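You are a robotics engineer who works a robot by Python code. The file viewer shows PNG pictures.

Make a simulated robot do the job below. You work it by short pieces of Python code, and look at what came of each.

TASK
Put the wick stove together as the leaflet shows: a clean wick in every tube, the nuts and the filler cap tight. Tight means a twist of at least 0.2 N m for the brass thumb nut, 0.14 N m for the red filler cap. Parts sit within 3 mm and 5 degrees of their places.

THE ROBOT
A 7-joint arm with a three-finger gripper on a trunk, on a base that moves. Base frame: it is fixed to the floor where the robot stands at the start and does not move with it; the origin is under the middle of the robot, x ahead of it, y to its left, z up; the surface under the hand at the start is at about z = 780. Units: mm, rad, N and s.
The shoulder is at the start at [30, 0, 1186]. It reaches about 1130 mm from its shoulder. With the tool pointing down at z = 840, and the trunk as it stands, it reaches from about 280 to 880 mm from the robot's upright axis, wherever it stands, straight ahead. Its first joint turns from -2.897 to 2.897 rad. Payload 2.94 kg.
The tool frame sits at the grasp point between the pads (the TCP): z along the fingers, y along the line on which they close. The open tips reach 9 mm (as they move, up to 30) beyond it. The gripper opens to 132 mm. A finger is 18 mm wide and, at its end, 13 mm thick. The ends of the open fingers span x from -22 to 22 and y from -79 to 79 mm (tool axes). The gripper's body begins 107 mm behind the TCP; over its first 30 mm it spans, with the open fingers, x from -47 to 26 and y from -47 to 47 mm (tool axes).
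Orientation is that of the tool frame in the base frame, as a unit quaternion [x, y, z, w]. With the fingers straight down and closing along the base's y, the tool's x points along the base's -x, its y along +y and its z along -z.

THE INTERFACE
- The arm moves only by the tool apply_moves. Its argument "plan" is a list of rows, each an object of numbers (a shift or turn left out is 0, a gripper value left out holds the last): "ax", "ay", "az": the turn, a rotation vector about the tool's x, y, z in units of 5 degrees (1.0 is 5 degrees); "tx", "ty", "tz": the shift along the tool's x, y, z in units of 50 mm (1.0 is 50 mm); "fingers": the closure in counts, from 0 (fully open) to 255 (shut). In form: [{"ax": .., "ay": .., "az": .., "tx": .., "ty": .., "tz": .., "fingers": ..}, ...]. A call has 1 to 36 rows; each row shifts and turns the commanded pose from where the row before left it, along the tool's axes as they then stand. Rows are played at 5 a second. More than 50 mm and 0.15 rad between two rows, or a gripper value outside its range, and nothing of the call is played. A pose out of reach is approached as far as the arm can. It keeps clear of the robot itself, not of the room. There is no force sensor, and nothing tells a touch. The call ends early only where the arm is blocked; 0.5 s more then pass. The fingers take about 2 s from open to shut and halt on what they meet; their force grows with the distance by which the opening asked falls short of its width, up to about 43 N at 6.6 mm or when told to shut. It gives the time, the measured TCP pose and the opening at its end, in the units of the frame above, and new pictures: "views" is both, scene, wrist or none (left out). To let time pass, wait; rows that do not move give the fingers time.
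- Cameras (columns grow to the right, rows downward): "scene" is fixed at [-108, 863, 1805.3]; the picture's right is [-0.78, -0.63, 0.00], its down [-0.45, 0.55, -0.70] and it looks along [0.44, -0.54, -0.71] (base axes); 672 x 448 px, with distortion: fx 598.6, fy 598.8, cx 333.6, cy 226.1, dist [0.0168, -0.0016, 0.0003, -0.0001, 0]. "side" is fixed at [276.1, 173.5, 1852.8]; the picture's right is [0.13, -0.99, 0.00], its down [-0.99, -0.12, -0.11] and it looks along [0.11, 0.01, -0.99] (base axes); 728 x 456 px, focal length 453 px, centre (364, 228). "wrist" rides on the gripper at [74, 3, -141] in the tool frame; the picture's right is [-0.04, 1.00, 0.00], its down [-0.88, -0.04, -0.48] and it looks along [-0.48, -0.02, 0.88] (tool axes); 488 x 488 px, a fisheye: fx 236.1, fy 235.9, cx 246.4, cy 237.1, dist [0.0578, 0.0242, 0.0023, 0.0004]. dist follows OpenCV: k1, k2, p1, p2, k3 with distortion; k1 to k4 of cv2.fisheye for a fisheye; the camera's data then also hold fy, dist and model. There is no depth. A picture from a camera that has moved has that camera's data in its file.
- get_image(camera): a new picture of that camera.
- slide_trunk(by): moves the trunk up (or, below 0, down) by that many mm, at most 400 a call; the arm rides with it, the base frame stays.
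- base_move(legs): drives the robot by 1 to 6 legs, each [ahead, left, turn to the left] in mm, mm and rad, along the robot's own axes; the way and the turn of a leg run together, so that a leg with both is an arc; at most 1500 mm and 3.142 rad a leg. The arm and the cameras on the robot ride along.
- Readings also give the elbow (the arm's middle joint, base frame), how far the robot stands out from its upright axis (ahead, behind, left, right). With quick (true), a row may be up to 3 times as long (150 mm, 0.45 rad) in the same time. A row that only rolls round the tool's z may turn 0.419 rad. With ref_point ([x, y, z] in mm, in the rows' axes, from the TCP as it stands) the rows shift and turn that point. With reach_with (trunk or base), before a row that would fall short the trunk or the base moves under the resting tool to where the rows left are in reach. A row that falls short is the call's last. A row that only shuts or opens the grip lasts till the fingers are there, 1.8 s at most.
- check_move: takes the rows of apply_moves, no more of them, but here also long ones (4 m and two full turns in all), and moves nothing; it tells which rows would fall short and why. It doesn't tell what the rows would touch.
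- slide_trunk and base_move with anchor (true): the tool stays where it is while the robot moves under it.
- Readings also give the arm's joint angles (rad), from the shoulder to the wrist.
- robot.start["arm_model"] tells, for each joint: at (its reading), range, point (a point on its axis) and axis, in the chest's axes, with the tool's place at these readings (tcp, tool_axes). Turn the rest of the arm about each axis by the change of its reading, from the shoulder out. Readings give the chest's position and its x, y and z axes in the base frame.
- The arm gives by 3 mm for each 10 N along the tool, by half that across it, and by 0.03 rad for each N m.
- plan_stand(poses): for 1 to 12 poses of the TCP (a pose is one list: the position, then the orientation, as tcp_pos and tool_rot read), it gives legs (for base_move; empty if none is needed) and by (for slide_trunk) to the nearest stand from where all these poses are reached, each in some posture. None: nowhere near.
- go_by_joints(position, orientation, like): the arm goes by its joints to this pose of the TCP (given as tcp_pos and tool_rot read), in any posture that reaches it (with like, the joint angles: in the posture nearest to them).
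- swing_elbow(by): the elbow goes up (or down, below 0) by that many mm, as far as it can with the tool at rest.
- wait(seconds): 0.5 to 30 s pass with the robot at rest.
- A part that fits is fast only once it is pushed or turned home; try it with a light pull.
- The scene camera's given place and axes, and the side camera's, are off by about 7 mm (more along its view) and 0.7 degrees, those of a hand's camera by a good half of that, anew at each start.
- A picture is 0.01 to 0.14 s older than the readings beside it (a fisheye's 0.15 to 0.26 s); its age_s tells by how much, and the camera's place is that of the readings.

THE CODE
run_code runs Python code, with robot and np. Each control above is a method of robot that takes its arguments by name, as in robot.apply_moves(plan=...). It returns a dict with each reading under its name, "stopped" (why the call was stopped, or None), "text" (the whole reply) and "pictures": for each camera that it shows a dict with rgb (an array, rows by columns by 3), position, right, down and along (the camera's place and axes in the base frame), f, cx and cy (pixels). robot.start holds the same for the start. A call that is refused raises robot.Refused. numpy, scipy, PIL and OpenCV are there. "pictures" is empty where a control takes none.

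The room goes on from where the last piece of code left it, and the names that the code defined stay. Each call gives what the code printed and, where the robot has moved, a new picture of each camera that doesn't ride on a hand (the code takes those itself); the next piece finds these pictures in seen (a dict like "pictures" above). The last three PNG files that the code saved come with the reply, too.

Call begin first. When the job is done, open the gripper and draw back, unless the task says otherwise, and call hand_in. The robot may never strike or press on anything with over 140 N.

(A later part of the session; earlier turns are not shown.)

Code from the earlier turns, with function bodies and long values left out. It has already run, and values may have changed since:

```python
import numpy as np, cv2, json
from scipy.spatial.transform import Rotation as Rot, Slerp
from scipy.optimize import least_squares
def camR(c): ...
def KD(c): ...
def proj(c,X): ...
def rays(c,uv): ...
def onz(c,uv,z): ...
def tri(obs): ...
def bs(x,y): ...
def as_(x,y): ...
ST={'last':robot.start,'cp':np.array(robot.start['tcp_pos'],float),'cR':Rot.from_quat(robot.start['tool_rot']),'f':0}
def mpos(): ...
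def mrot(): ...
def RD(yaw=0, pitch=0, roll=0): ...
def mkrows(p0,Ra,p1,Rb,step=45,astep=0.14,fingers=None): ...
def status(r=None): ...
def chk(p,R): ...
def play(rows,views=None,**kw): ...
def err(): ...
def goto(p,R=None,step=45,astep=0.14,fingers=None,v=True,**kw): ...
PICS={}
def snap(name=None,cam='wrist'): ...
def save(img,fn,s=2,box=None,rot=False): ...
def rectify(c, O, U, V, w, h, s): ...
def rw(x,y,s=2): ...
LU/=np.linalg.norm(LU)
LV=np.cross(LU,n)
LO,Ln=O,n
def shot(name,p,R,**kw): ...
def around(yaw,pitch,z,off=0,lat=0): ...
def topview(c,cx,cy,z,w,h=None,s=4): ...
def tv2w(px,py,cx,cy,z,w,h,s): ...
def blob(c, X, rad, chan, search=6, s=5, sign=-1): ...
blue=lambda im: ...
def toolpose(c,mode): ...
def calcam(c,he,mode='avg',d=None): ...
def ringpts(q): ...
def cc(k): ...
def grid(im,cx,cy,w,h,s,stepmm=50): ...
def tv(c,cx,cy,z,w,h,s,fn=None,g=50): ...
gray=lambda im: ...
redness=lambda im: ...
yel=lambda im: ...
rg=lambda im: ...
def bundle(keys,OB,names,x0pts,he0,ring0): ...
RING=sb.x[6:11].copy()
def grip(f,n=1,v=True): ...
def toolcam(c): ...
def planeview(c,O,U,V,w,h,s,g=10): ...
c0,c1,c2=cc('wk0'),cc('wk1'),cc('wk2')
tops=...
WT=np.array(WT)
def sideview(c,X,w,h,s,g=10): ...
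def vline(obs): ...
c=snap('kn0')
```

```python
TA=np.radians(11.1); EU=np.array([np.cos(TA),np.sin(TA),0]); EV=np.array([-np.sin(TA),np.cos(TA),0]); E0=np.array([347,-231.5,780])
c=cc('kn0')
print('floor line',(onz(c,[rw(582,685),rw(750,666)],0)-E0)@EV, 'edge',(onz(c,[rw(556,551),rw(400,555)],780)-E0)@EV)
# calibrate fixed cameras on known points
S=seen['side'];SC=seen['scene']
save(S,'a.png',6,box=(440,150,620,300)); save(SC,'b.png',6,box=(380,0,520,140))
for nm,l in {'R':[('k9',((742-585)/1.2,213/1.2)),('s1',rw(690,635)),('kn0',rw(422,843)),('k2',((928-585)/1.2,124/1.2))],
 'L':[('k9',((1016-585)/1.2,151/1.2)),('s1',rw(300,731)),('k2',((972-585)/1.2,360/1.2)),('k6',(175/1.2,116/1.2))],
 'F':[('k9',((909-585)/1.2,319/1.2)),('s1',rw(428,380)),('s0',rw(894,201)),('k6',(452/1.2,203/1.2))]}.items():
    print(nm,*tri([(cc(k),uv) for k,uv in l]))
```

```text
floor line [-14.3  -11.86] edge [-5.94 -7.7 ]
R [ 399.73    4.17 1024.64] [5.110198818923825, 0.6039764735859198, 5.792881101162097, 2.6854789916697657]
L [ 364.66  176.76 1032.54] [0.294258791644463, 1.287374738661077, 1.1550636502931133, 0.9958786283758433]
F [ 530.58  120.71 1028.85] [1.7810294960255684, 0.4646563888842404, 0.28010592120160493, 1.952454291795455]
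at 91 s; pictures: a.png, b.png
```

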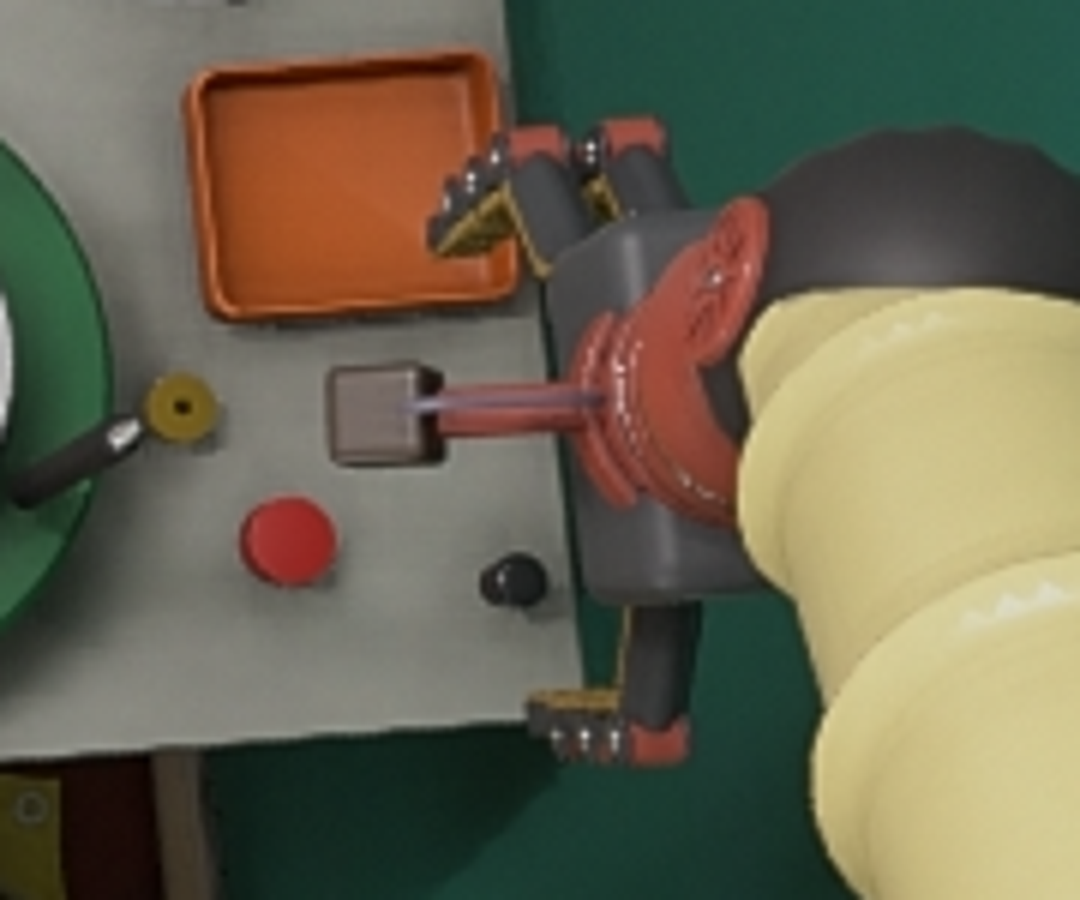

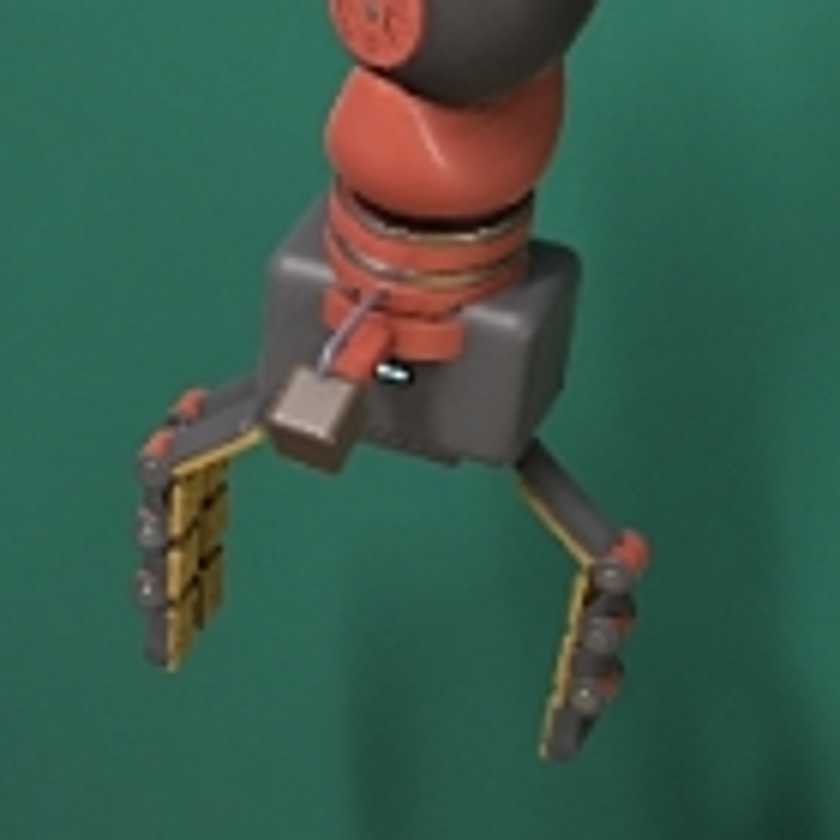

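```python
goto([420,50,1150],RD(-40,10),v=False)
goto([500,300,1180],RD(9,45)); robot.wait(seconds=0.5)
a=snap(None,'scene'); b=snap(None,'side')
def crop(c,X,h=70,s=5):
    u,v=proj(c,X)[0].astype(int); im=np.pad(c['rgb'],((h,h),(h,h),(0,0)))[v:v+2*h,u:u+2*h]
    return cv2.resize(im,None,fx=s,fy=s,interpolation=cv2.INTER_CUBIC)
X=mpos()+mrot().apply([0,0,-130])
save(np.hstack([crop(a,X,80,5),crop(b,X,80,5)]),'a.png',1)
goto([450,300,1180],RD(150,0)); robot.wait(seconds=0.5)
a=snap(None,'scene'); b=snap(None,'side'); X=mpos()+mrot().apply([0,0,-130])
save(np.hstack([crop(a,X,80,5),crop(b,X,80,5)]),'b.png',1)
```

```text
t 94.2 tcp [500.3, 300.6, 1178.0] err [ 0.3  0.6 -2. ] [ 0.11 -0.05 -0.27] w 132.0
t 98.9 tcp [448.5, 299.1, 1180.2] err [-1.5 -0.9  0.2] [ 0.25  0.05 -0.13] w 132.0
at 99 s; pictures: scene, side, a.png, b.png
```

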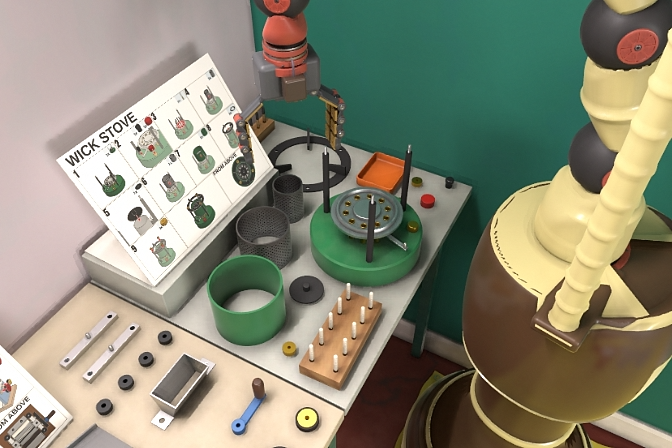

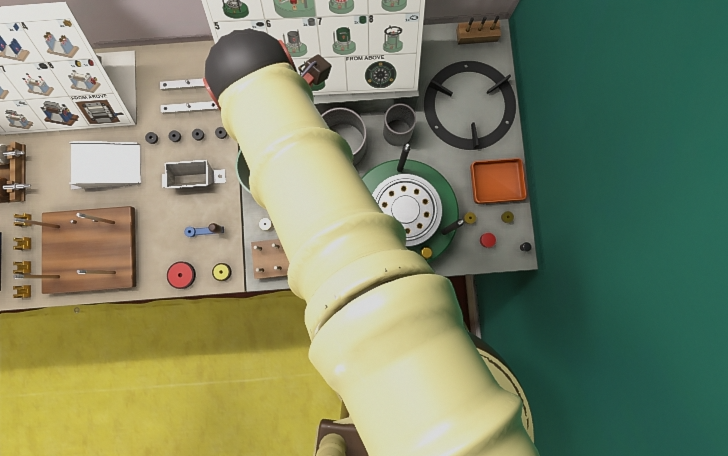

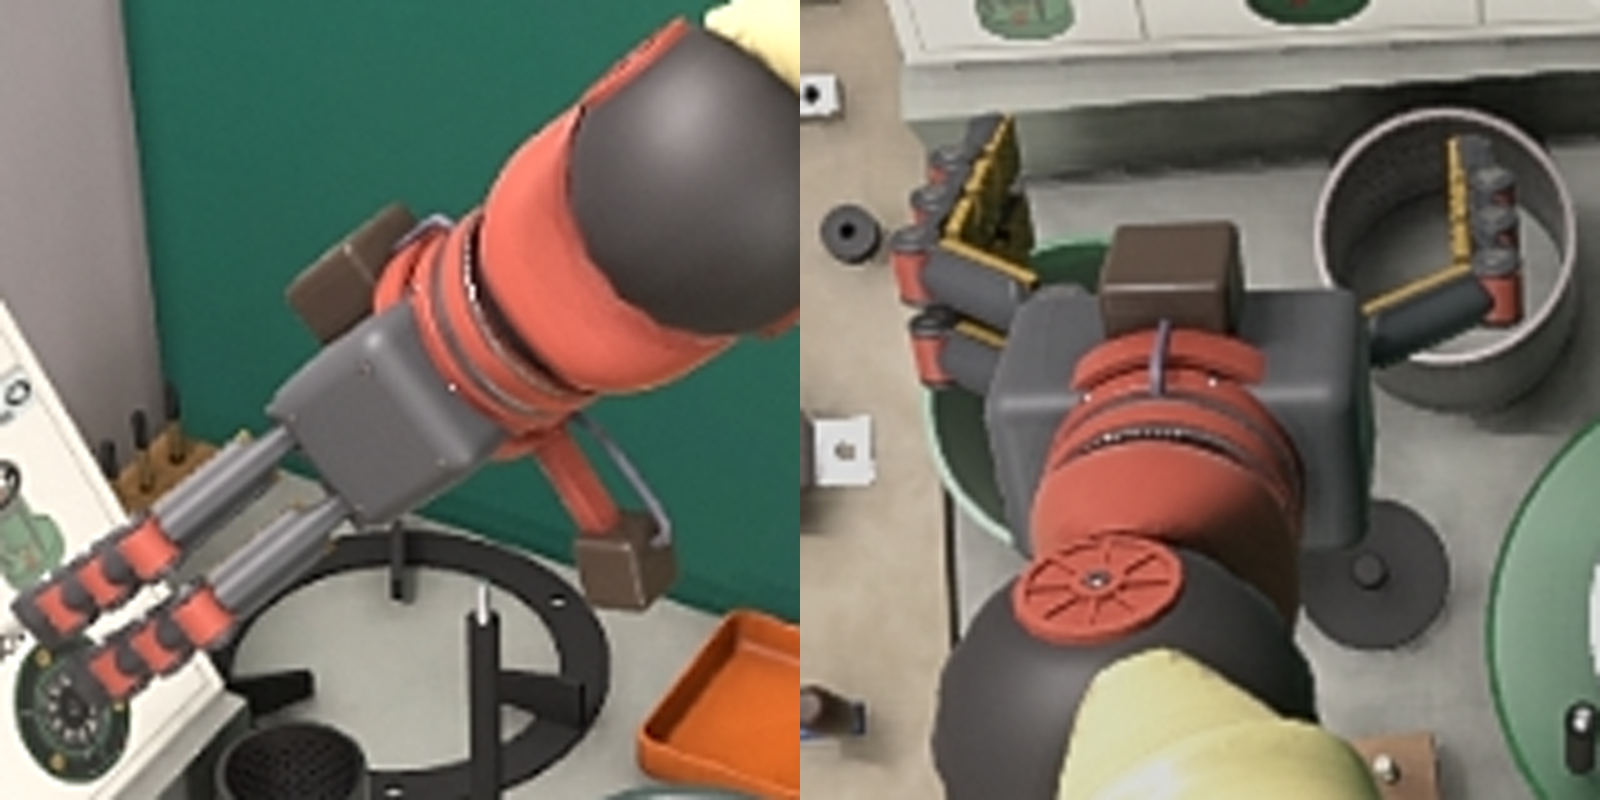

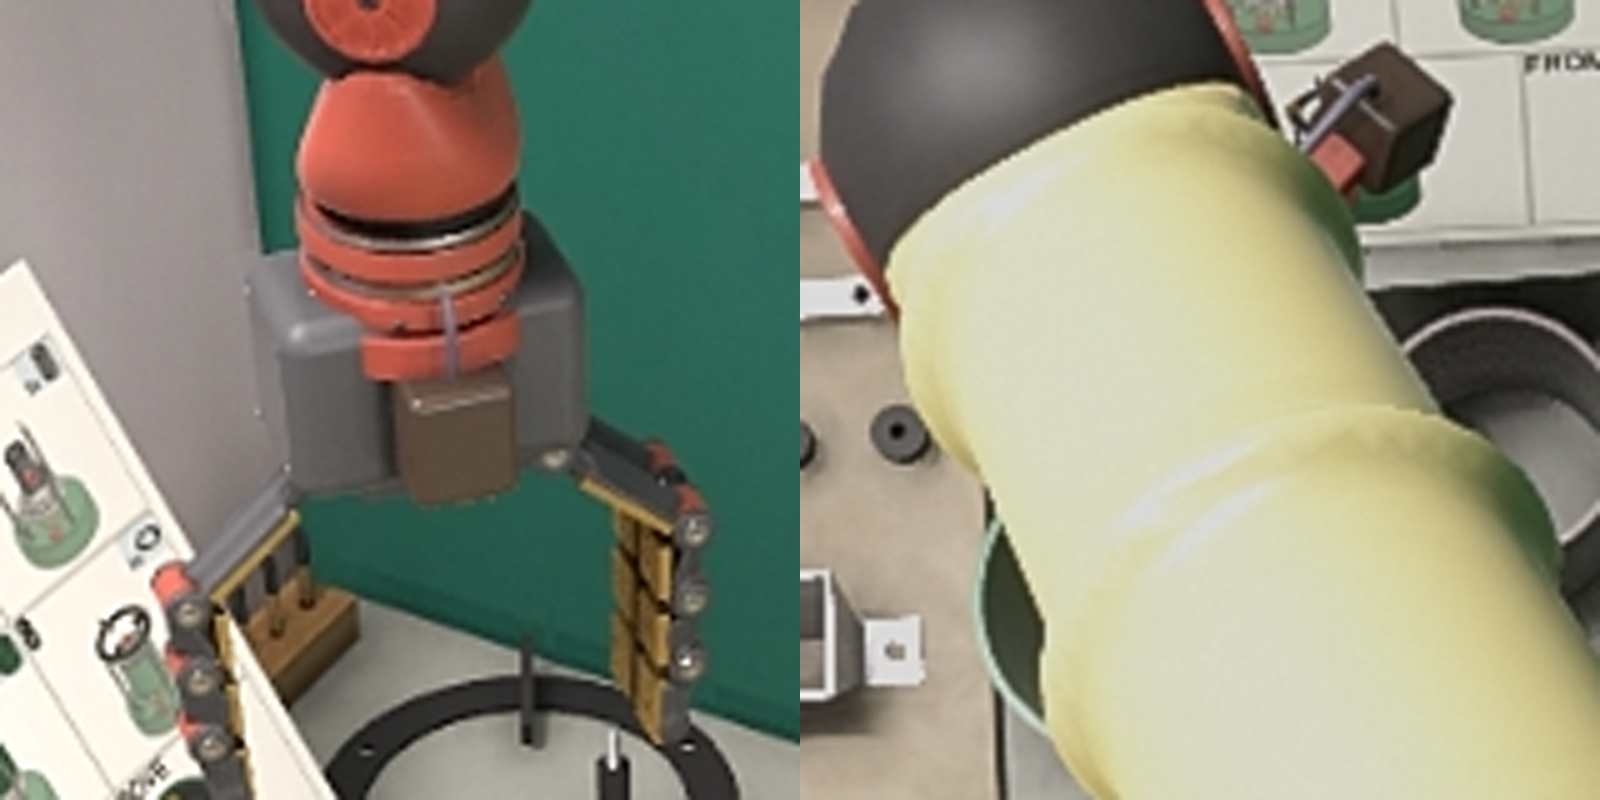

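```python
def tipz(w): return float(np.interp(w,[0,6,13,23,34,48,70,100,132],[27,28,29,29.5,30,29.5,27.5,21,9]))
def boxpts(x0,x1,y0,y1,z0,z1,d=5):
    g=np.stack(np.meshgrid(*[np.linspace(a,b,max(2,int(abs(b-a)/d)+2)) for a,b in((x0,x1),(y0,y1),(z0,z1))],indexing='ij'),-1)
    m=np.zeros(g.shape[:3],bool); m[[0,-1]]=True; m[:,[0,-1]]=True; m[:,:,[0,-1]]=True; return g[m]
from functools import lru_cache
@lru_cache(200)
def handpts(w):
    t=tipz(w); h=w/2; L={}
    L['palm']=np.vstack([boxpts(-26,26,-47,47,-167,-105),boxpts(-47,-26,-18,18,-165,-112)])
    L['cam']=np.vstack([boxpts(60,98,-12,17,-178,-132),boxpts(26,70,-8,8,-182,-148)])
    a=np.linspace(0,2*np.pi,30); wr=[np.c_[r*np.cos(a),r*np.sin(a),np.full(30,z)] for z,r in[(-170,40),(-190,40),(-210,42),(-230,45),(-250,52),(-268,55),(-290,52)]]
    L['wrist']=np.vstack(wr)
    L['tips']=np.vstack([boxpts(-22,22,h,h+13,t-22,t,3),boxpts(-9,9,-h-13,-h,t-22,t,3)])
    f=[boxpts(-25,25,h+1,h+21,t-52,t-22),boxpts(-11,11,-h-21,-h-1,t-52,t-22),boxpts(-26,26,h+2,h+24,t-90,t-52),boxpts(-11,11,-h-24,-h-2,t-90,t-52)]
    for s_ in np.linspace(0,1,10):
        y=(h+13)*(1-s_)+36*s_; z=(t-80)*(1-s_)-110*s_
        f+= [boxpts(-26,26,y-11,y+11,z-3,z+3,8),boxpts(-11,11,-y-11,-y+11,z-3,z+3,8)]
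    L['fing']=np.vstack(f); return L
def dcyl(Pw,cx,cy,r,z0,z1,rin=None):
    rr=np.hypot(Pw[:,0]-cx,Pw[:,1]-cy); dr=rr-r if rin is None else np.maximum(rr-r,rin-rr)
    dz=np.maximum(Pw[:,2]-z1,z0-Pw[:,2]); return np.where((dr<0)&(dz<0),np.maximum(dr,dz),np.hypot(np.maximum(dr,0),np.maximum(dz,0)))
SC0=RING[:2].copy()
POST={n_:SC0+100.3*np.array([np.cos(a),np.sin(a)]) for n_,a in zip('FLR',RING[4]+np.array([0,2,4])*np.pi/3)}; print(POST)
OBST={'tank':(*SC0,125,780,850),'plate':(*SC0,79,878,897),'green':(493,398,68,780,880),'outer':(590,262,59,780,880),'inner':(636,130,34,780,880),
 'fill':(347.7,41.8,12,840,860),'cap':(399.7,-107,18,780,800),'nutB':(446.6,-60.2,14,780,796),'nutC':(459,-147.5,14,780,796),'nutA':(374,418,14,780,796)}
for n_,p in POST.items(): OBST['post'+n_]=(*p,7.5,840,1013); OBST['stud'+n_]=(*p,3.5,1000,1031)
for i in range(10): OBST['wick%d'%i]=(*WT[i,:2],4,800,858)
def clear(p,R,w,skip=(),n=4):
    out=[]
    for nm,pts in handpts(int(round(w))).items():
        Pw=R.apply(pts)+p
        for on,o in OBST.items():
            if on not in skip: out.append((round(float(dcyl(Pw,*o).min()),1),nm,on))
        out.append((round(float(((Pw-E0)@EV).min()+8),1),nm,'wall'))
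        if 'table' not in skip: out.append((round(float(Pw[:,2].min()-780),1),nm,'table'))
        q=Pw[((Pw-LO)@LU>-260)&((Pw-LO)@LU<190)&((Pw-LO)@LV>-180)]
        if len(q): out.append((round(float(np.where(q[:,2]>884,(q-LO)@Ln,335-(q-E0)@EU).min()),1),nm,'leaflet'))
    return sorted(out)[:n]
def pathclear(p1,R1,w,skip=(),p0=None,Ra=None):
    p0=ST['cp'] if p0 is None else np.array(p0,float); Ra=ST['cR'] if Ra is None else Ra; p1=np.array(p1,float)
    rv=(Ra.inv()*R1).as_rotvec(); n=int(max(np.linalg.norm(p1-p0)/12,np.linalg.norm(rv)/0.1))+2
    return min((clear(p0+(p1-p0)*s,Ra*Rot.from_rotvec(rv*s),w,skip,1)[0]+(round(s,2),)) for s in np.linspace(0,1,n))
def sgo(p,R=None,margin=8,skip=(),w=None,**kw):
    R=ST['cR'] if R is None else R
    pc=pathclear(p,R,ST['last']['gripper_width'] if w is None else w,skip)
    if pc[0]<margin: raise RuntimeError('too close %s'%(pc,))
    if kw.get('v',True): print('clear',pc)
    return goto(p,R,**kw)
def sshot(name,p,R=None,**kw):
    sgo(p,R,**kw); ST['last']=robot.wait(seconds=0.5); return snap(name)
print((np.array([700,110,780])-E0)@EU,(np.array([660,290,780])-E0)@EU)
YW=np.degrees(TA)
sgo([450,200,1150],RD(40,0)); sgo([420,-60,1120],RD(YW-90,10))
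sgo([385,-150,1050],RD(YW-90,15))
c=sshot('kn1',[385,-168,865],RD(YW-90,15)); save(c,'a.png',2,rot=True)
```

```text
{'F': array([530.32, 120.87]), 'L': array([365.75, 176.51]), 'R': array([399.84,   6.17])}
412.1425619578599 407.5448093728334
clear (114.0, 'tips', 'studF', np.float64(1.0))
t 102.7 tcp [449.7, 199.9, 1150.7] err [-0.3 -0.1  0.7] [ 0.11  0.04 -0.12] w 132.0
clear (95.3, 'tips', 'studR', np.float64(0.59))
t 106.1 tcp [420.5, -60.9, 1118.2] err [ 0.5 -0.9 -1.8] [ 0.39 -0.12  0.16] w 132.0
clear (57.1, 'tips', 'wall', np.float64(1.0))
t 107.7 tcp [385.6, -150.2, 1047.7] err [ 0.6 -0.2 -2.3] [ 0.22 -0.06  0.13] w 132.0
clear (33.9, 'cam', 'postR', np.float64(1.0))
t 109.2 tcp [384.6, -166.7, 864.6] err [-0.4  1.3 -0.4] [ 0.29  0.16 -0.15] w 132.0
at 110 s; pictures: scene, side, a.png
```

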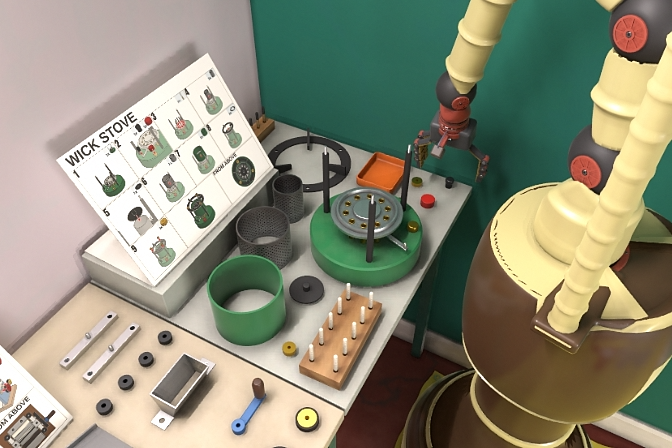

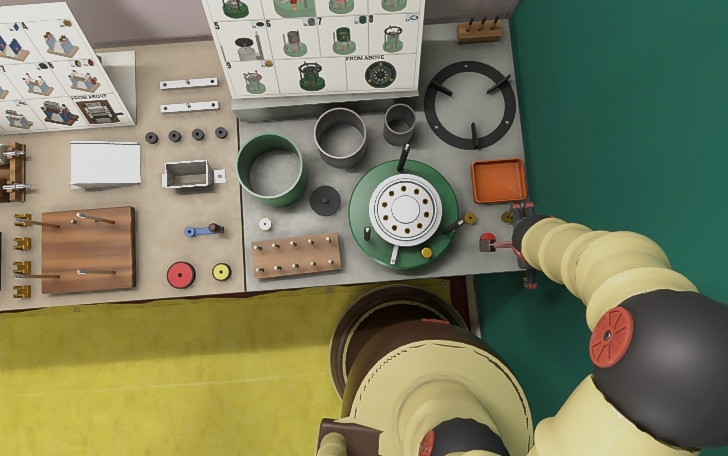

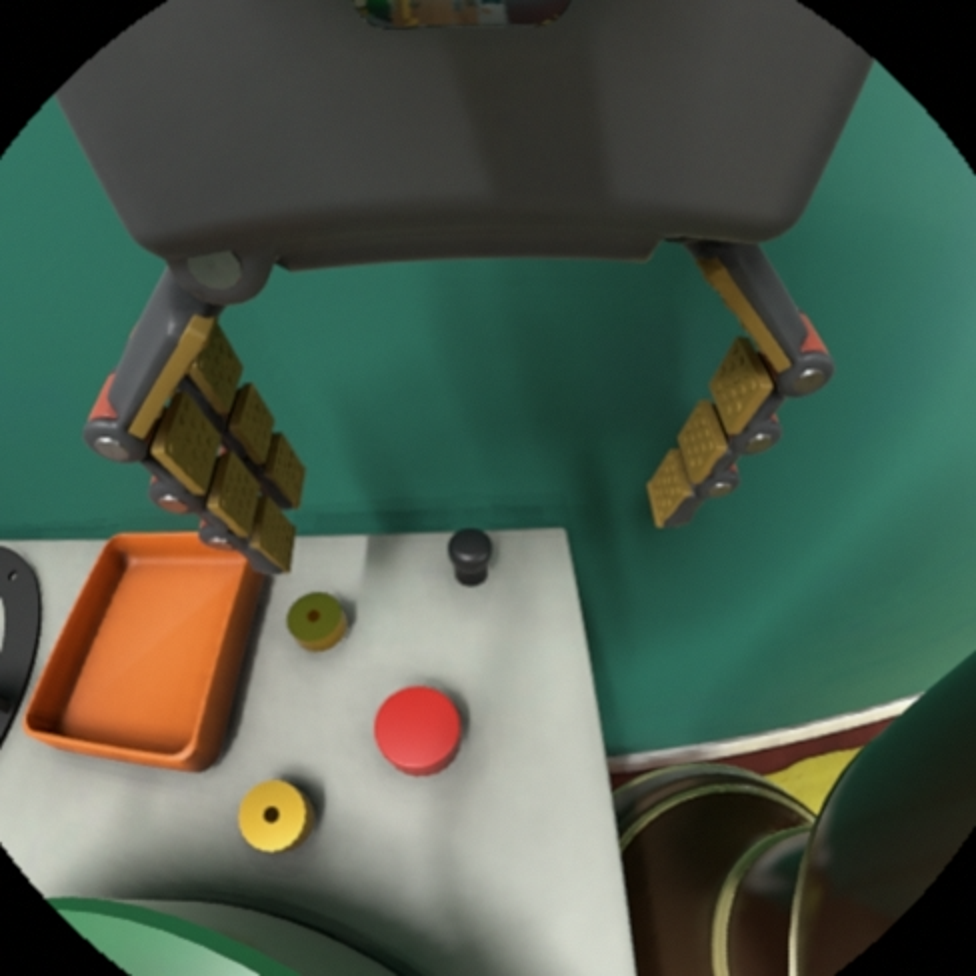

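```python
c=sshot('kn2',[375,-135,865],RD(-15,8))
c=sshot('kn3',[385,-160,880],RD(-90,8))
c=sshot('kn4',[430,-120,870],RD(-160,5))
KN=np.array([393,-192,795.])
kk=['kn1','kn2','kn3','kn4']
save(np.hstack([sideview(cc(k),KN,50,70,8) for k in kk]),'a.png',1)
save(np.hstack([sideview(cc(k),[399.7,-107,790],50,70,8) for k in kk]),'b.png',1)
save(np.hstack([PICS['kn2']['rgb'],PICS['kn4']['rgb']]),'w.png',1.6,rot=True)
```

```text
clear (14.3, 'fing', 'wall', np.float64(1.0))
t 111.8 tcp [376.1, -133.6, 864.7] err [ 1.1  1.4 -0.3] [ 0.21 -0.    0.51] w 132.0
clear (14.3, 'fing', 'wall', np.float64(0.0))
t 114.9 tcp [384.4, -159.7, 878.2] err [-0.6  0.3 -1.8] [ 0.3  -0.25 -0.06] w 132.0
Traceback (most recent call last):
  File "code24", line 4, in <module>
    c=sshot('kn4',[430,-120,870],RD(-160,5))
  File "code23", line 51, in sshot
    sgo(p,R,**kw); ST['last']=robot.wait(seconds=0.5); return snap(name)
    ~~~^^^^^^^^^^
  File "code23", line 47, in sgo
    if pc[0]<margin: raise RuntimeError('too close %s'%(pc,))
                     ^^^^^^^^^^^^^^^^^^^^^^^^^^^^^^^^^^^^^^^^
RuntimeError: too close (3.8, 'fing', 'wall', np.float64(0.69))
at 115 s; pictures: scene, side
```

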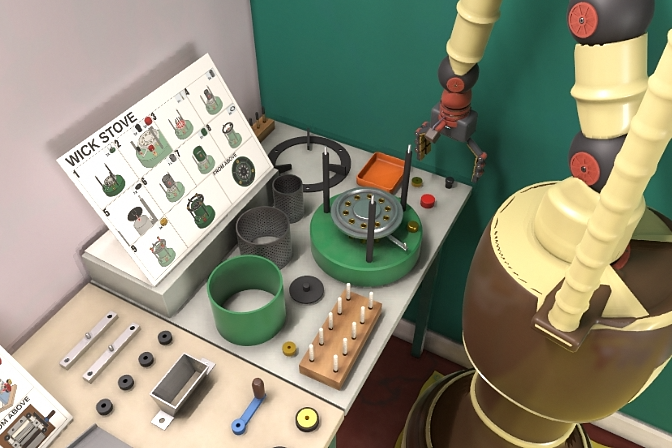

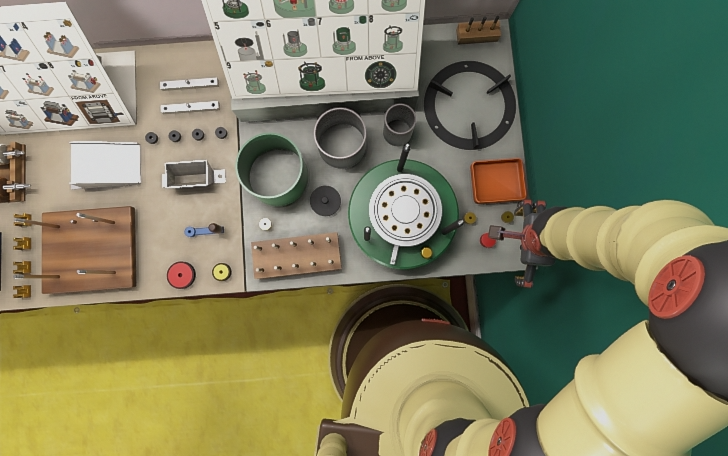

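```python
c=sshot('kn4',[430,-122,865],RD(-130,8))
KN=np.array([393,-192,795.])
kk=['kn1','kn2','kn3','kn4']
save(np.hstack([sideview(cc(k),KN,50,70,8) for k in kk]),'a.png',1)
save(np.hstack([sideview(cc(k),[399.7,-107,790],50,70,8) for k in kk]),'b.png',1)
save(np.hstack([PICS['kn2']['rgb'],PICS['kn4']['rgb']]),'w.png',1.6,rot=True)
```

```text
clear (17.0, 'fing', 'wall', np.float64(1.0))
t 116.7 tcp [430.7, -121.8, 863.7] err [ 0.7  0.2 -1.3] [ 0.06 -0.   -0.06] w 132.0
at 117 s; pictures: scene, side, a.png, b.png, w.png
```

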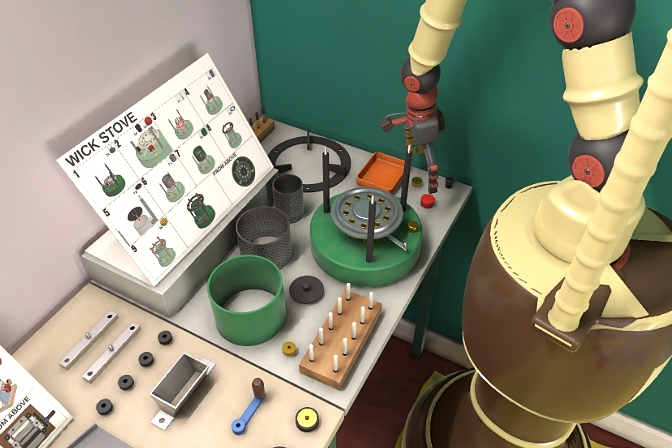

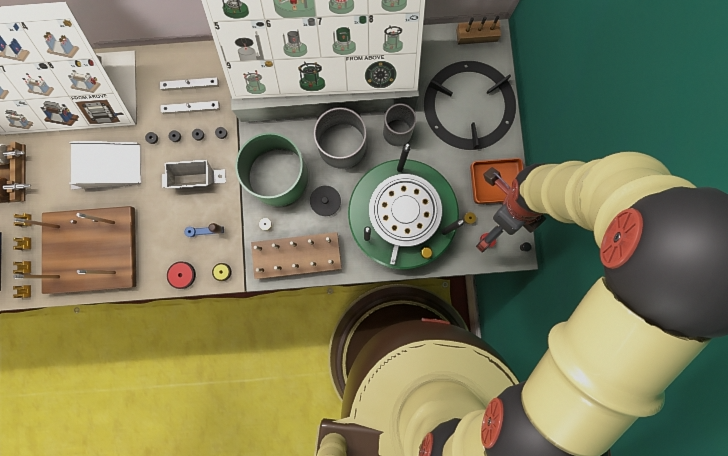

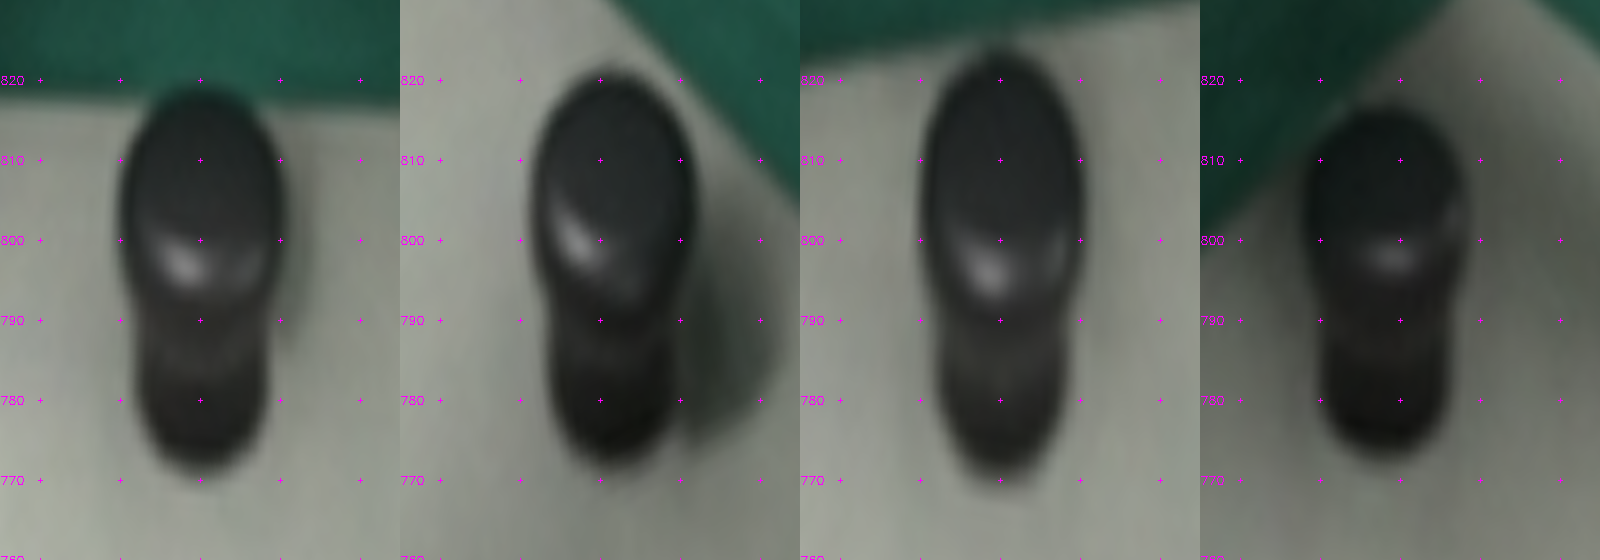

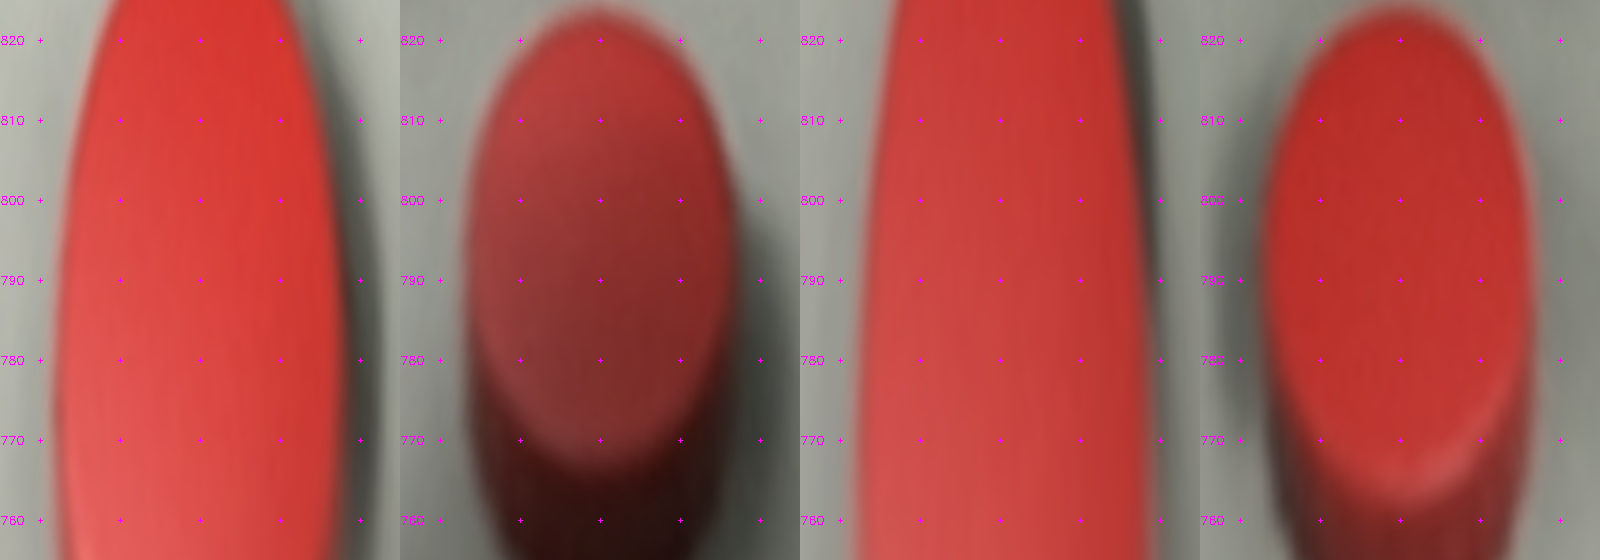

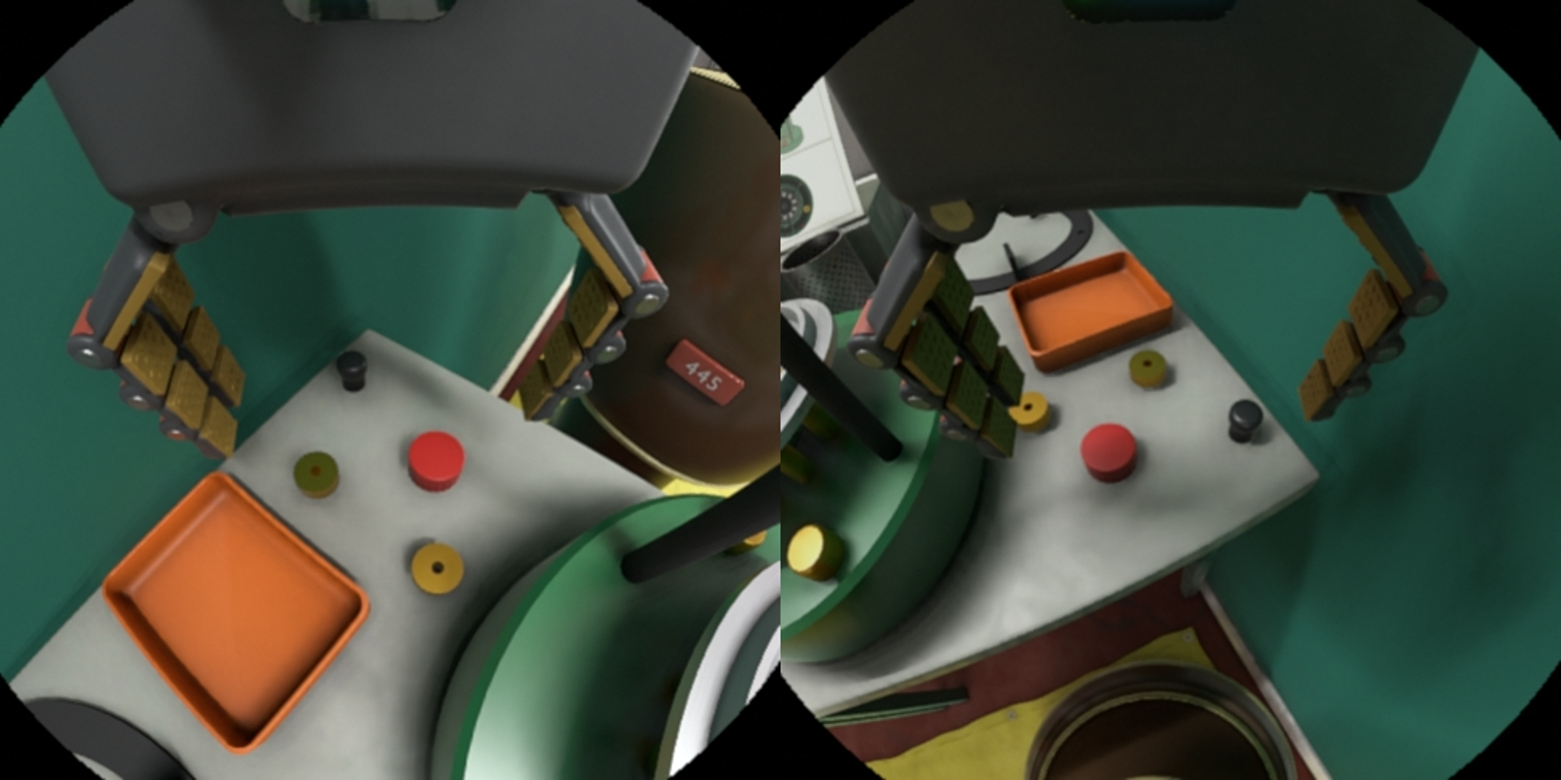

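```python
def frame_of(ax):
    ax=np.array(ax,float); ax/=np.linalg.norm(ax); u=np.cross([0,1,0],ax); u/=np.linalg.norm(u); return np.array([u,np.cross(ax,u),ax]).T
def solid_edges(camp,O,ax,segs,n=48,dz=1.5):
    # segs: dicts r,z0,z1,(rin), edges: string of t(op) b(ottom) s(ide) i(nner top) j(inner bottom). fixed number of points
    F=frame_of(ax); cl=(camp-O)@F; Pp=[];Tt=[]
    a=np.arange(n)*2*np.pi/n; cs=np.c_[np.cos(a),np.sin(a),np.zeros(n)]; tn=np.c_[-np.sin(a),np.cos(a),np.zeros(n)]
    for s in segs:
        e=s.get('e','tbs')
        for ch,r,z in(('t',s['r'],s['z1']),('b',s['r'],s['z0']),('i',s.get('rin'),s['z1']),('j',s.get('rin'),s['z0'])):
            if ch in e: Pp.append(cs*r+[0,0,z]); Tt.append(tn)
        if 's' in e:
            d=np.hypot(cl[0],cl[1]); ph=np.arctan2(cl[1],cl[0]); be=np.arccos(min(1,s['r']/d)); m=s.get('ns',10); zz=np.linspace(s['z0'],s['z1'],m+2)[1:-1]
            for g in(ph+be,ph-be):
                Pp.append(np.c_[np.full(m,s['r']*np.cos(g)),np.full(m,s['r']*np.sin(g)),zz]); Tt.append(np.tile([0,0,1.],(m,1)))
    Pp=np.vstack(Pp);Tt=np.vstack(Tt); return Pp,Tt,cl,F
def hidden(Pp,cl,segs):
    d=cl-Pp; d/=np.linalg.norm(d,axis=1)[:,None]; t=np.r_[np.arange(0.5,30,0.5),np.arange(30,200,1.)]
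    Q=Pp[:,None]+d[:,None]*t[None,:,None]; rr=np.hypot(Q[...,0],Q[...,1]); h=np.zeros(len(Pp),bool)
    for s in segs: h|=((rr<s['r']-.15)&(rr>s.get('rin',-1)+.15 if s.get('hollow') else True)&(Q[...,2]>s['z0']+.1)&(Q[...,2]<s['z1']-.1)).any(1)
    return h
def edgesearch(img,uv,nn,R,chan=None):
    t=np.arange(-R-1,R+1.01,0.25); pts=(uv[:,None]+nn[:,None]*t[None,:,None]).astype(np.float32)
    v=cv2.remap(img,pts[...,0],pts[...,1],cv2.INTER_CUBIC)
    if chan is not None: v=chan(v)[...,None]
    g=np.linalg.norm(v[:,4:]-v[:,:-4],axis=2); t=t[2:-2]
    j=(g*np.exp(-0.5*(t/(R*0.9))**2)).argmax(1); off=np.zeros(len(uv)); mag=np.zeros(len(uv))
    for i,k in enumerate(j):
        while 0<k<len(t)-1 and max(g[i,k-1],g[i,k+1])>g[i,k]: k+=1 if g[i,k+1]>g[i,k-1] else -1
        if 0<k<len(t)-1:
            a,b,c_=g[i,k-1:k+2]; off[i]=t[k]+0.25*0.5*(a-c_)/min(a-2*b+c_,-1e-6); mag[i]=b
    return off,mag
def fitsolid(cams,model,x0,sig,Rs=(3,2,1.3,1.0),minmag=10,mask=None,chan=None,show=None,n=48,zoom=8):
    x=np.array(x0,float); x0=x.copy(); sig=np.array(sig,float); imgs=[c['rgb'].astype(np.float32) for c in cams]
    for R in Rs:
        data=[]
        for c,img in zip(cams,imgs):
            O,ax,segs=model(x); Pp,Tt,cl,F=solid_edges(c['position'],O,ax,segs,n); W=Pp@F.T+O
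            uv=proj(c,W); tg=proj(c,W+0.1*Tt@F.T)-uv; tg/=np.linalg.norm(tg,axis=1)[:,None]+1e-12; nn=np.c_[-tg[:,1],tg[:,0]]
            ok=~hidden(Pp,cl,segs)&(uv>3).all(1)&(uv[:,0]<img.shape[1]-4)&(uv[:,1]<img.shape[0]-4)
            if mask is not None: ok&=mask(c,W,uv)
            off,mag=edgesearch(img,uv,nn,R,chan); ok&=mag>minmag
            data.append((c,ok,uv+nn*off[:,None],nn,np.sqrt(np.clip(mag/40,0,1))))
        def f(x):
            O,ax,segs=model(x); res=[]
            for c,ok,tgt,nn,wt in data:
                Pp,Tt,cl,F=solid_edges(c['position'],O,ax,segs,n); res.append((((proj(c,Pp@F.T+O)-tgt)*nn).sum(1)*wt)[ok]/0.3)
            return np.r_[np.concatenate(res),(x-x0)/sig]
        s=least_squares(f,x,loss='cauchy',f_scale=1.0); x=s.x
    sd=np.sqrt(np.diag(np.linalg.pinv(s.jac.T@s.jac)))
    if show:
        ims=[]
        for c,ok,tgt,nn,wt in data:
            O,ax,segs=model(x); Pp,Tt,cl,F=solid_edges(c['position'],O,ax,segs,n); uv=proj(c,Pp@F.T+O); vis=~hidden(Pp,cl,segs)
            m=(uv.min(0)+uv.max(0))/2; h=max(np.ptp(uv,axis=0))/2+6; z=400/(2*h)
            M=np.array([[z,0,200-z*m[0]],[0,z,200-z*m[1]]]); im=cv2.warpAffine(c['rgb'],M,(400,400),flags=cv2.INTER_CUBIC)
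            for p,o_,v_ in zip(uv,ok,vis):
                if v_: cv2.circle(im,tuple(np.round(M@[*p,1]).astype(int)),1,(0,255,255) if o_ else (255,0,255),-1)
            ims.append(im)
        while len(ims)>4 and len(ims)%4: ims.append(ims[0]*0)
        save(np.vstack([np.hstack(ims[i:i+4]) for i in range(0,len(ims),4)]),show,1)
    return x,sd,float(np.median(np.abs(s.fun))*0.3)
Z=np.array([0,0,1.])
cams=[cc(k) for k in kk]
def m_cyl(x): return np.array([x[0],x[1],0]),Z,[dict(r=x[2],z0=x[3],z1=x[4],e='ts')]
def m_cylb(x): return np.array([x[0],x[1],0]),Z,[dict(r=x[2],z0=x[3],z1=x[4],e='tbs')]
print('cap',fitsolid(cams,m_cylb,[399.7,-107,16.5,780,798],[5,5,3,3,5],show='a.png',chan=redness))
def m_nut(x): return np.array([x[0],x[1],0]),Z,[dict(r=x[2],z0=x[3],z1=x[4],rin=x[5],e='tbsi')]
print('nutB',fitsolid(cams[:3],m_nut,[446.6,-60,13.5,780,795,2.8],[5,5,3,3,5,1]))
print('nutC',fitsolid(cams,m_nut,[459,-147.5,13.5,780,795,2.8],[5,5,3,3,5,1],show='b.png'))
def m_knob(x): return np.array([x[0],x[1],0]),Z,[dict(r=x[2],z0=x[3],z1=x[4],e='bs'),dict(r=x[5],z0=x[4],z1=x[6],e='tbs',ns=3)]
print('knob',fitsolid(cams,m_knob,[391,-192,8,780,802,10,807],[5,5,3,3,3,2,3],show='w.png'))
```

```text
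cap (array([ 399.5 , -106.83,   16.82,  781.99,  797.71]), array([0.05, 0.05, 0.04, 0.43, 0.18]), 0.2918716026508037)
nutB (array([445.93, -60.  ,  13.53, 779.95, 796.99,   2.95]), array([0.09, 0.04, 0.04, 0.39, 0.2 , 0.04]), 0.2705511814577696)
nutC (array([ 459.45, -148.15,   13.37,  784.83,  795.63,    2.94]), array([0.04, 0.05, 0.04, 0.23, 0.13, 0.05]), 0.23927162620064166)
knob (array([ 393.29, -194.48,    8.49,  781.08,  798.06,   10.64,  803.73]), array([0.04, 0.07, 0.06, 0.2 , 0.31, 0.05, 0.16]), 0.2712748234615452)
at 117 s; pictures: a.png, b.png, w.png
```

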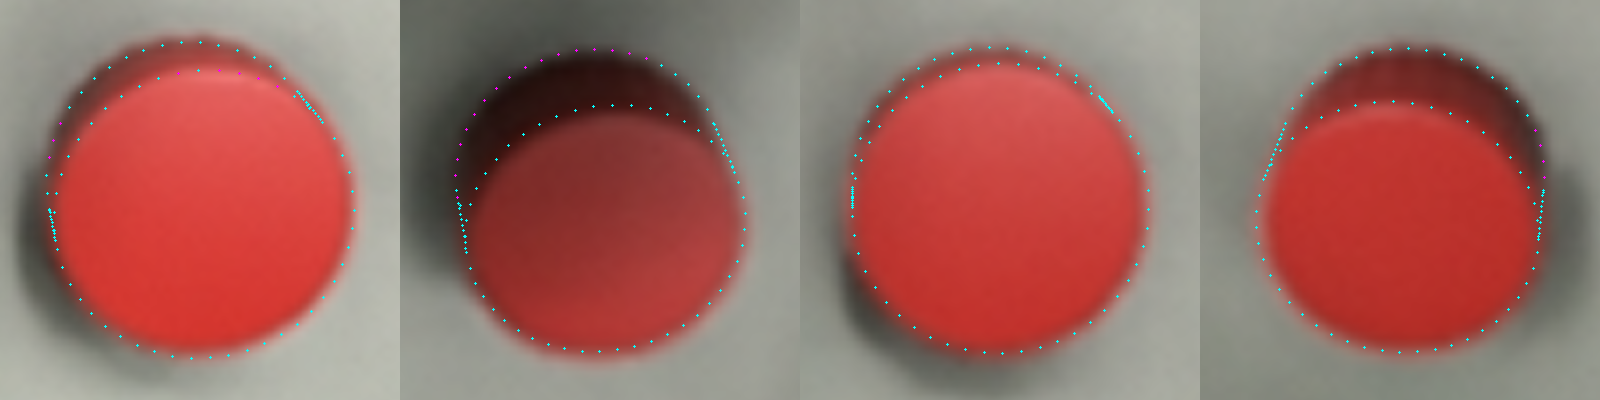

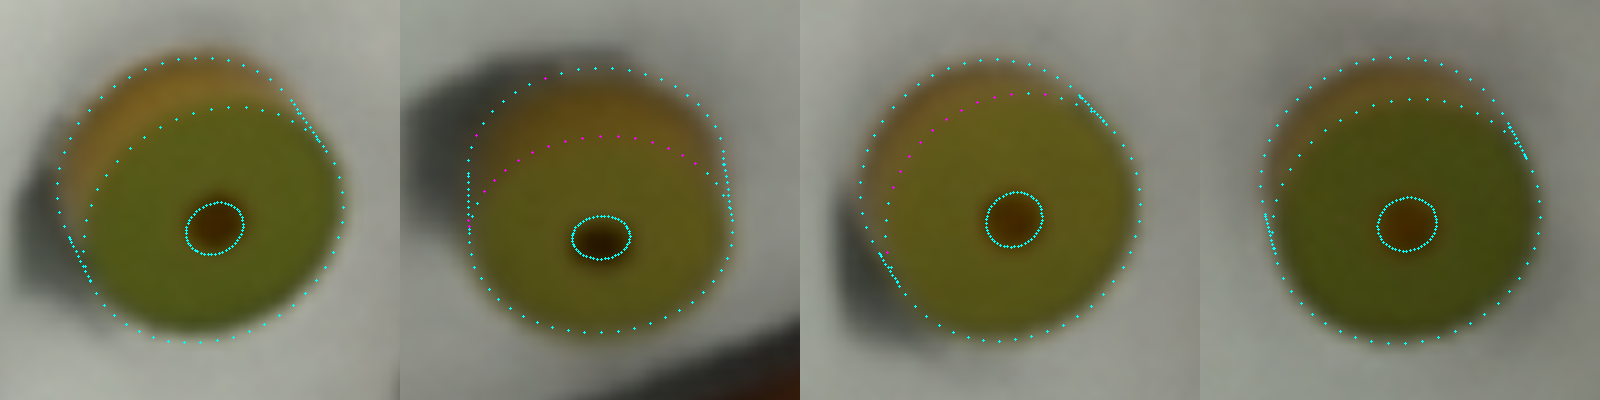

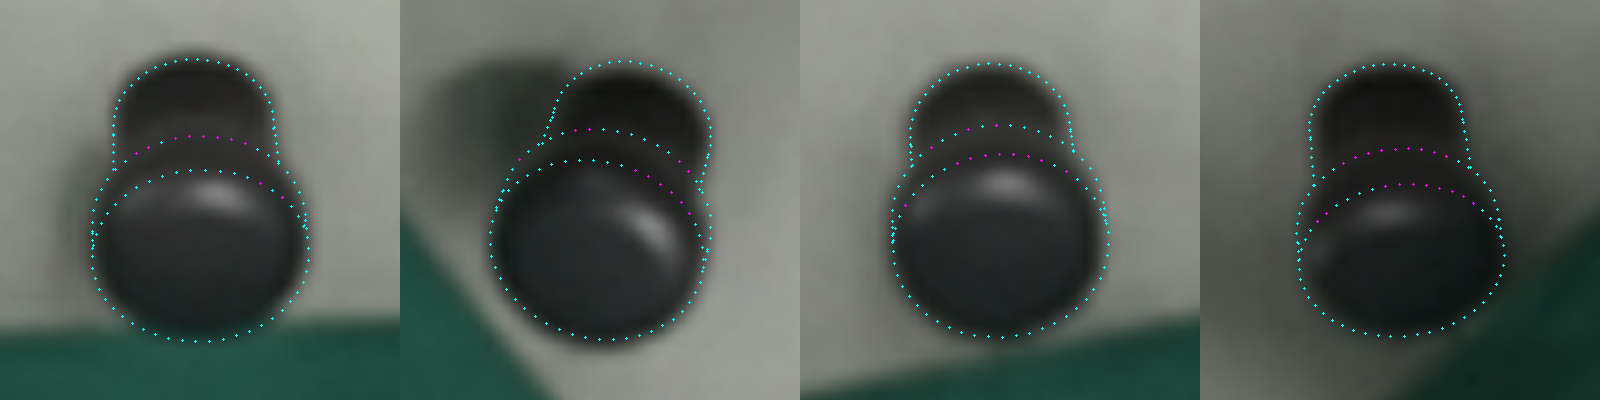

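```python
KN=np.array([393.3,-194.5,780]); CAP=np.array([399.5,-106.8,780]); NUT={'A':np.array([374.1,417.8,780]),'B':np.array([445.9,-60,780]),'C':np.array([459.4,-148.1,780])}
def W2F(w): return int(round(255*(1-w/132)))
sgo([400,-140,900],RD(-80,8)); grip(W2F(80))
sgo([300,-80,950],RD(-10,0))
c=sshot('lv0',[300,50,935],RD(35,5))
c=sshot('lv1',[290,95,930],RD(0,10))
c=sshot('lv2',[295,100,935],RD(-50,10))
print(ST['last']['text'])
save(np.hstack([PICS['lv0']['rgb'],PICS['lv2']['rgb']]),'w.png',1.6,rot=True); save(PICS['lv1'],'a.png',2,rot=True)
```

```text
clear (17.0, 'fing', 'wall', np.float64(0.0))
t 119.1 tcp [398.7, -140.6, 897.9] err [-1.3 -0.6 -2.1] [ 0.27 -0.    0.08] w 132.0
grip 100 w 80.1 t 120.6
clear (22.6, 'cam', 'postR', np.float64(0.0))
t 122.9 tcp [299.2, -79.8, 948.3] err [-0.8  0.2 -1.7] [ 0.2  -0.36  0.24] w 80.1
clear (48.1, 'fing', 'postR', np.float64(1.0))
t 125.1 tcp [300.6, 49.6, 935.5] err [ 0.6 -0.4  0.5] [ 0.1  -0.02  0.2 ] w 80.1
clear (43.4, 'tips', 'plate', np.float64(1.0))
t 127.8 tcp [289.1, 94.5, 931.2] err [-0.9 -0.5  1.2] [ 0.33 -0.1   0.14] w 80.1
clear (16.8, 'tips', 'plate', np.float64(1.0))
t 130.1 tcp [294.4, 100.3, 934.3] err [-0.6  0.3 -0.7] [ 0.4   0.05 -0.23] w 80.1
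time_s: 130.6
tcp_pos: [294.1, 100.1, 934.1]
tool_rot: [0.422, 0.903, -0.035, 0.077]
gripper_width: 80.1
joint angles: [-0.517, -0.426, 0.887, 2.208, -0.375, 0.466, 1.726]
elbow: [67.9, 22.5, 1546.6]
trunk travel left (down, up): [-224.0, 316.0]
robot x, y, heading: [-1.6, 3.8, 0.003]
stands out: [352.0, 270.0, 272.0, 270.0]
chest position: [0.0, 1.8, 1163.0]
chest axes: [[1.0, 0.0, -0.0009], [0.0, 1.0, -0.0007], [0.0009, 0.0007, 1.0]]
at 131 s; pictures: scene, side, w.png, a.png
```

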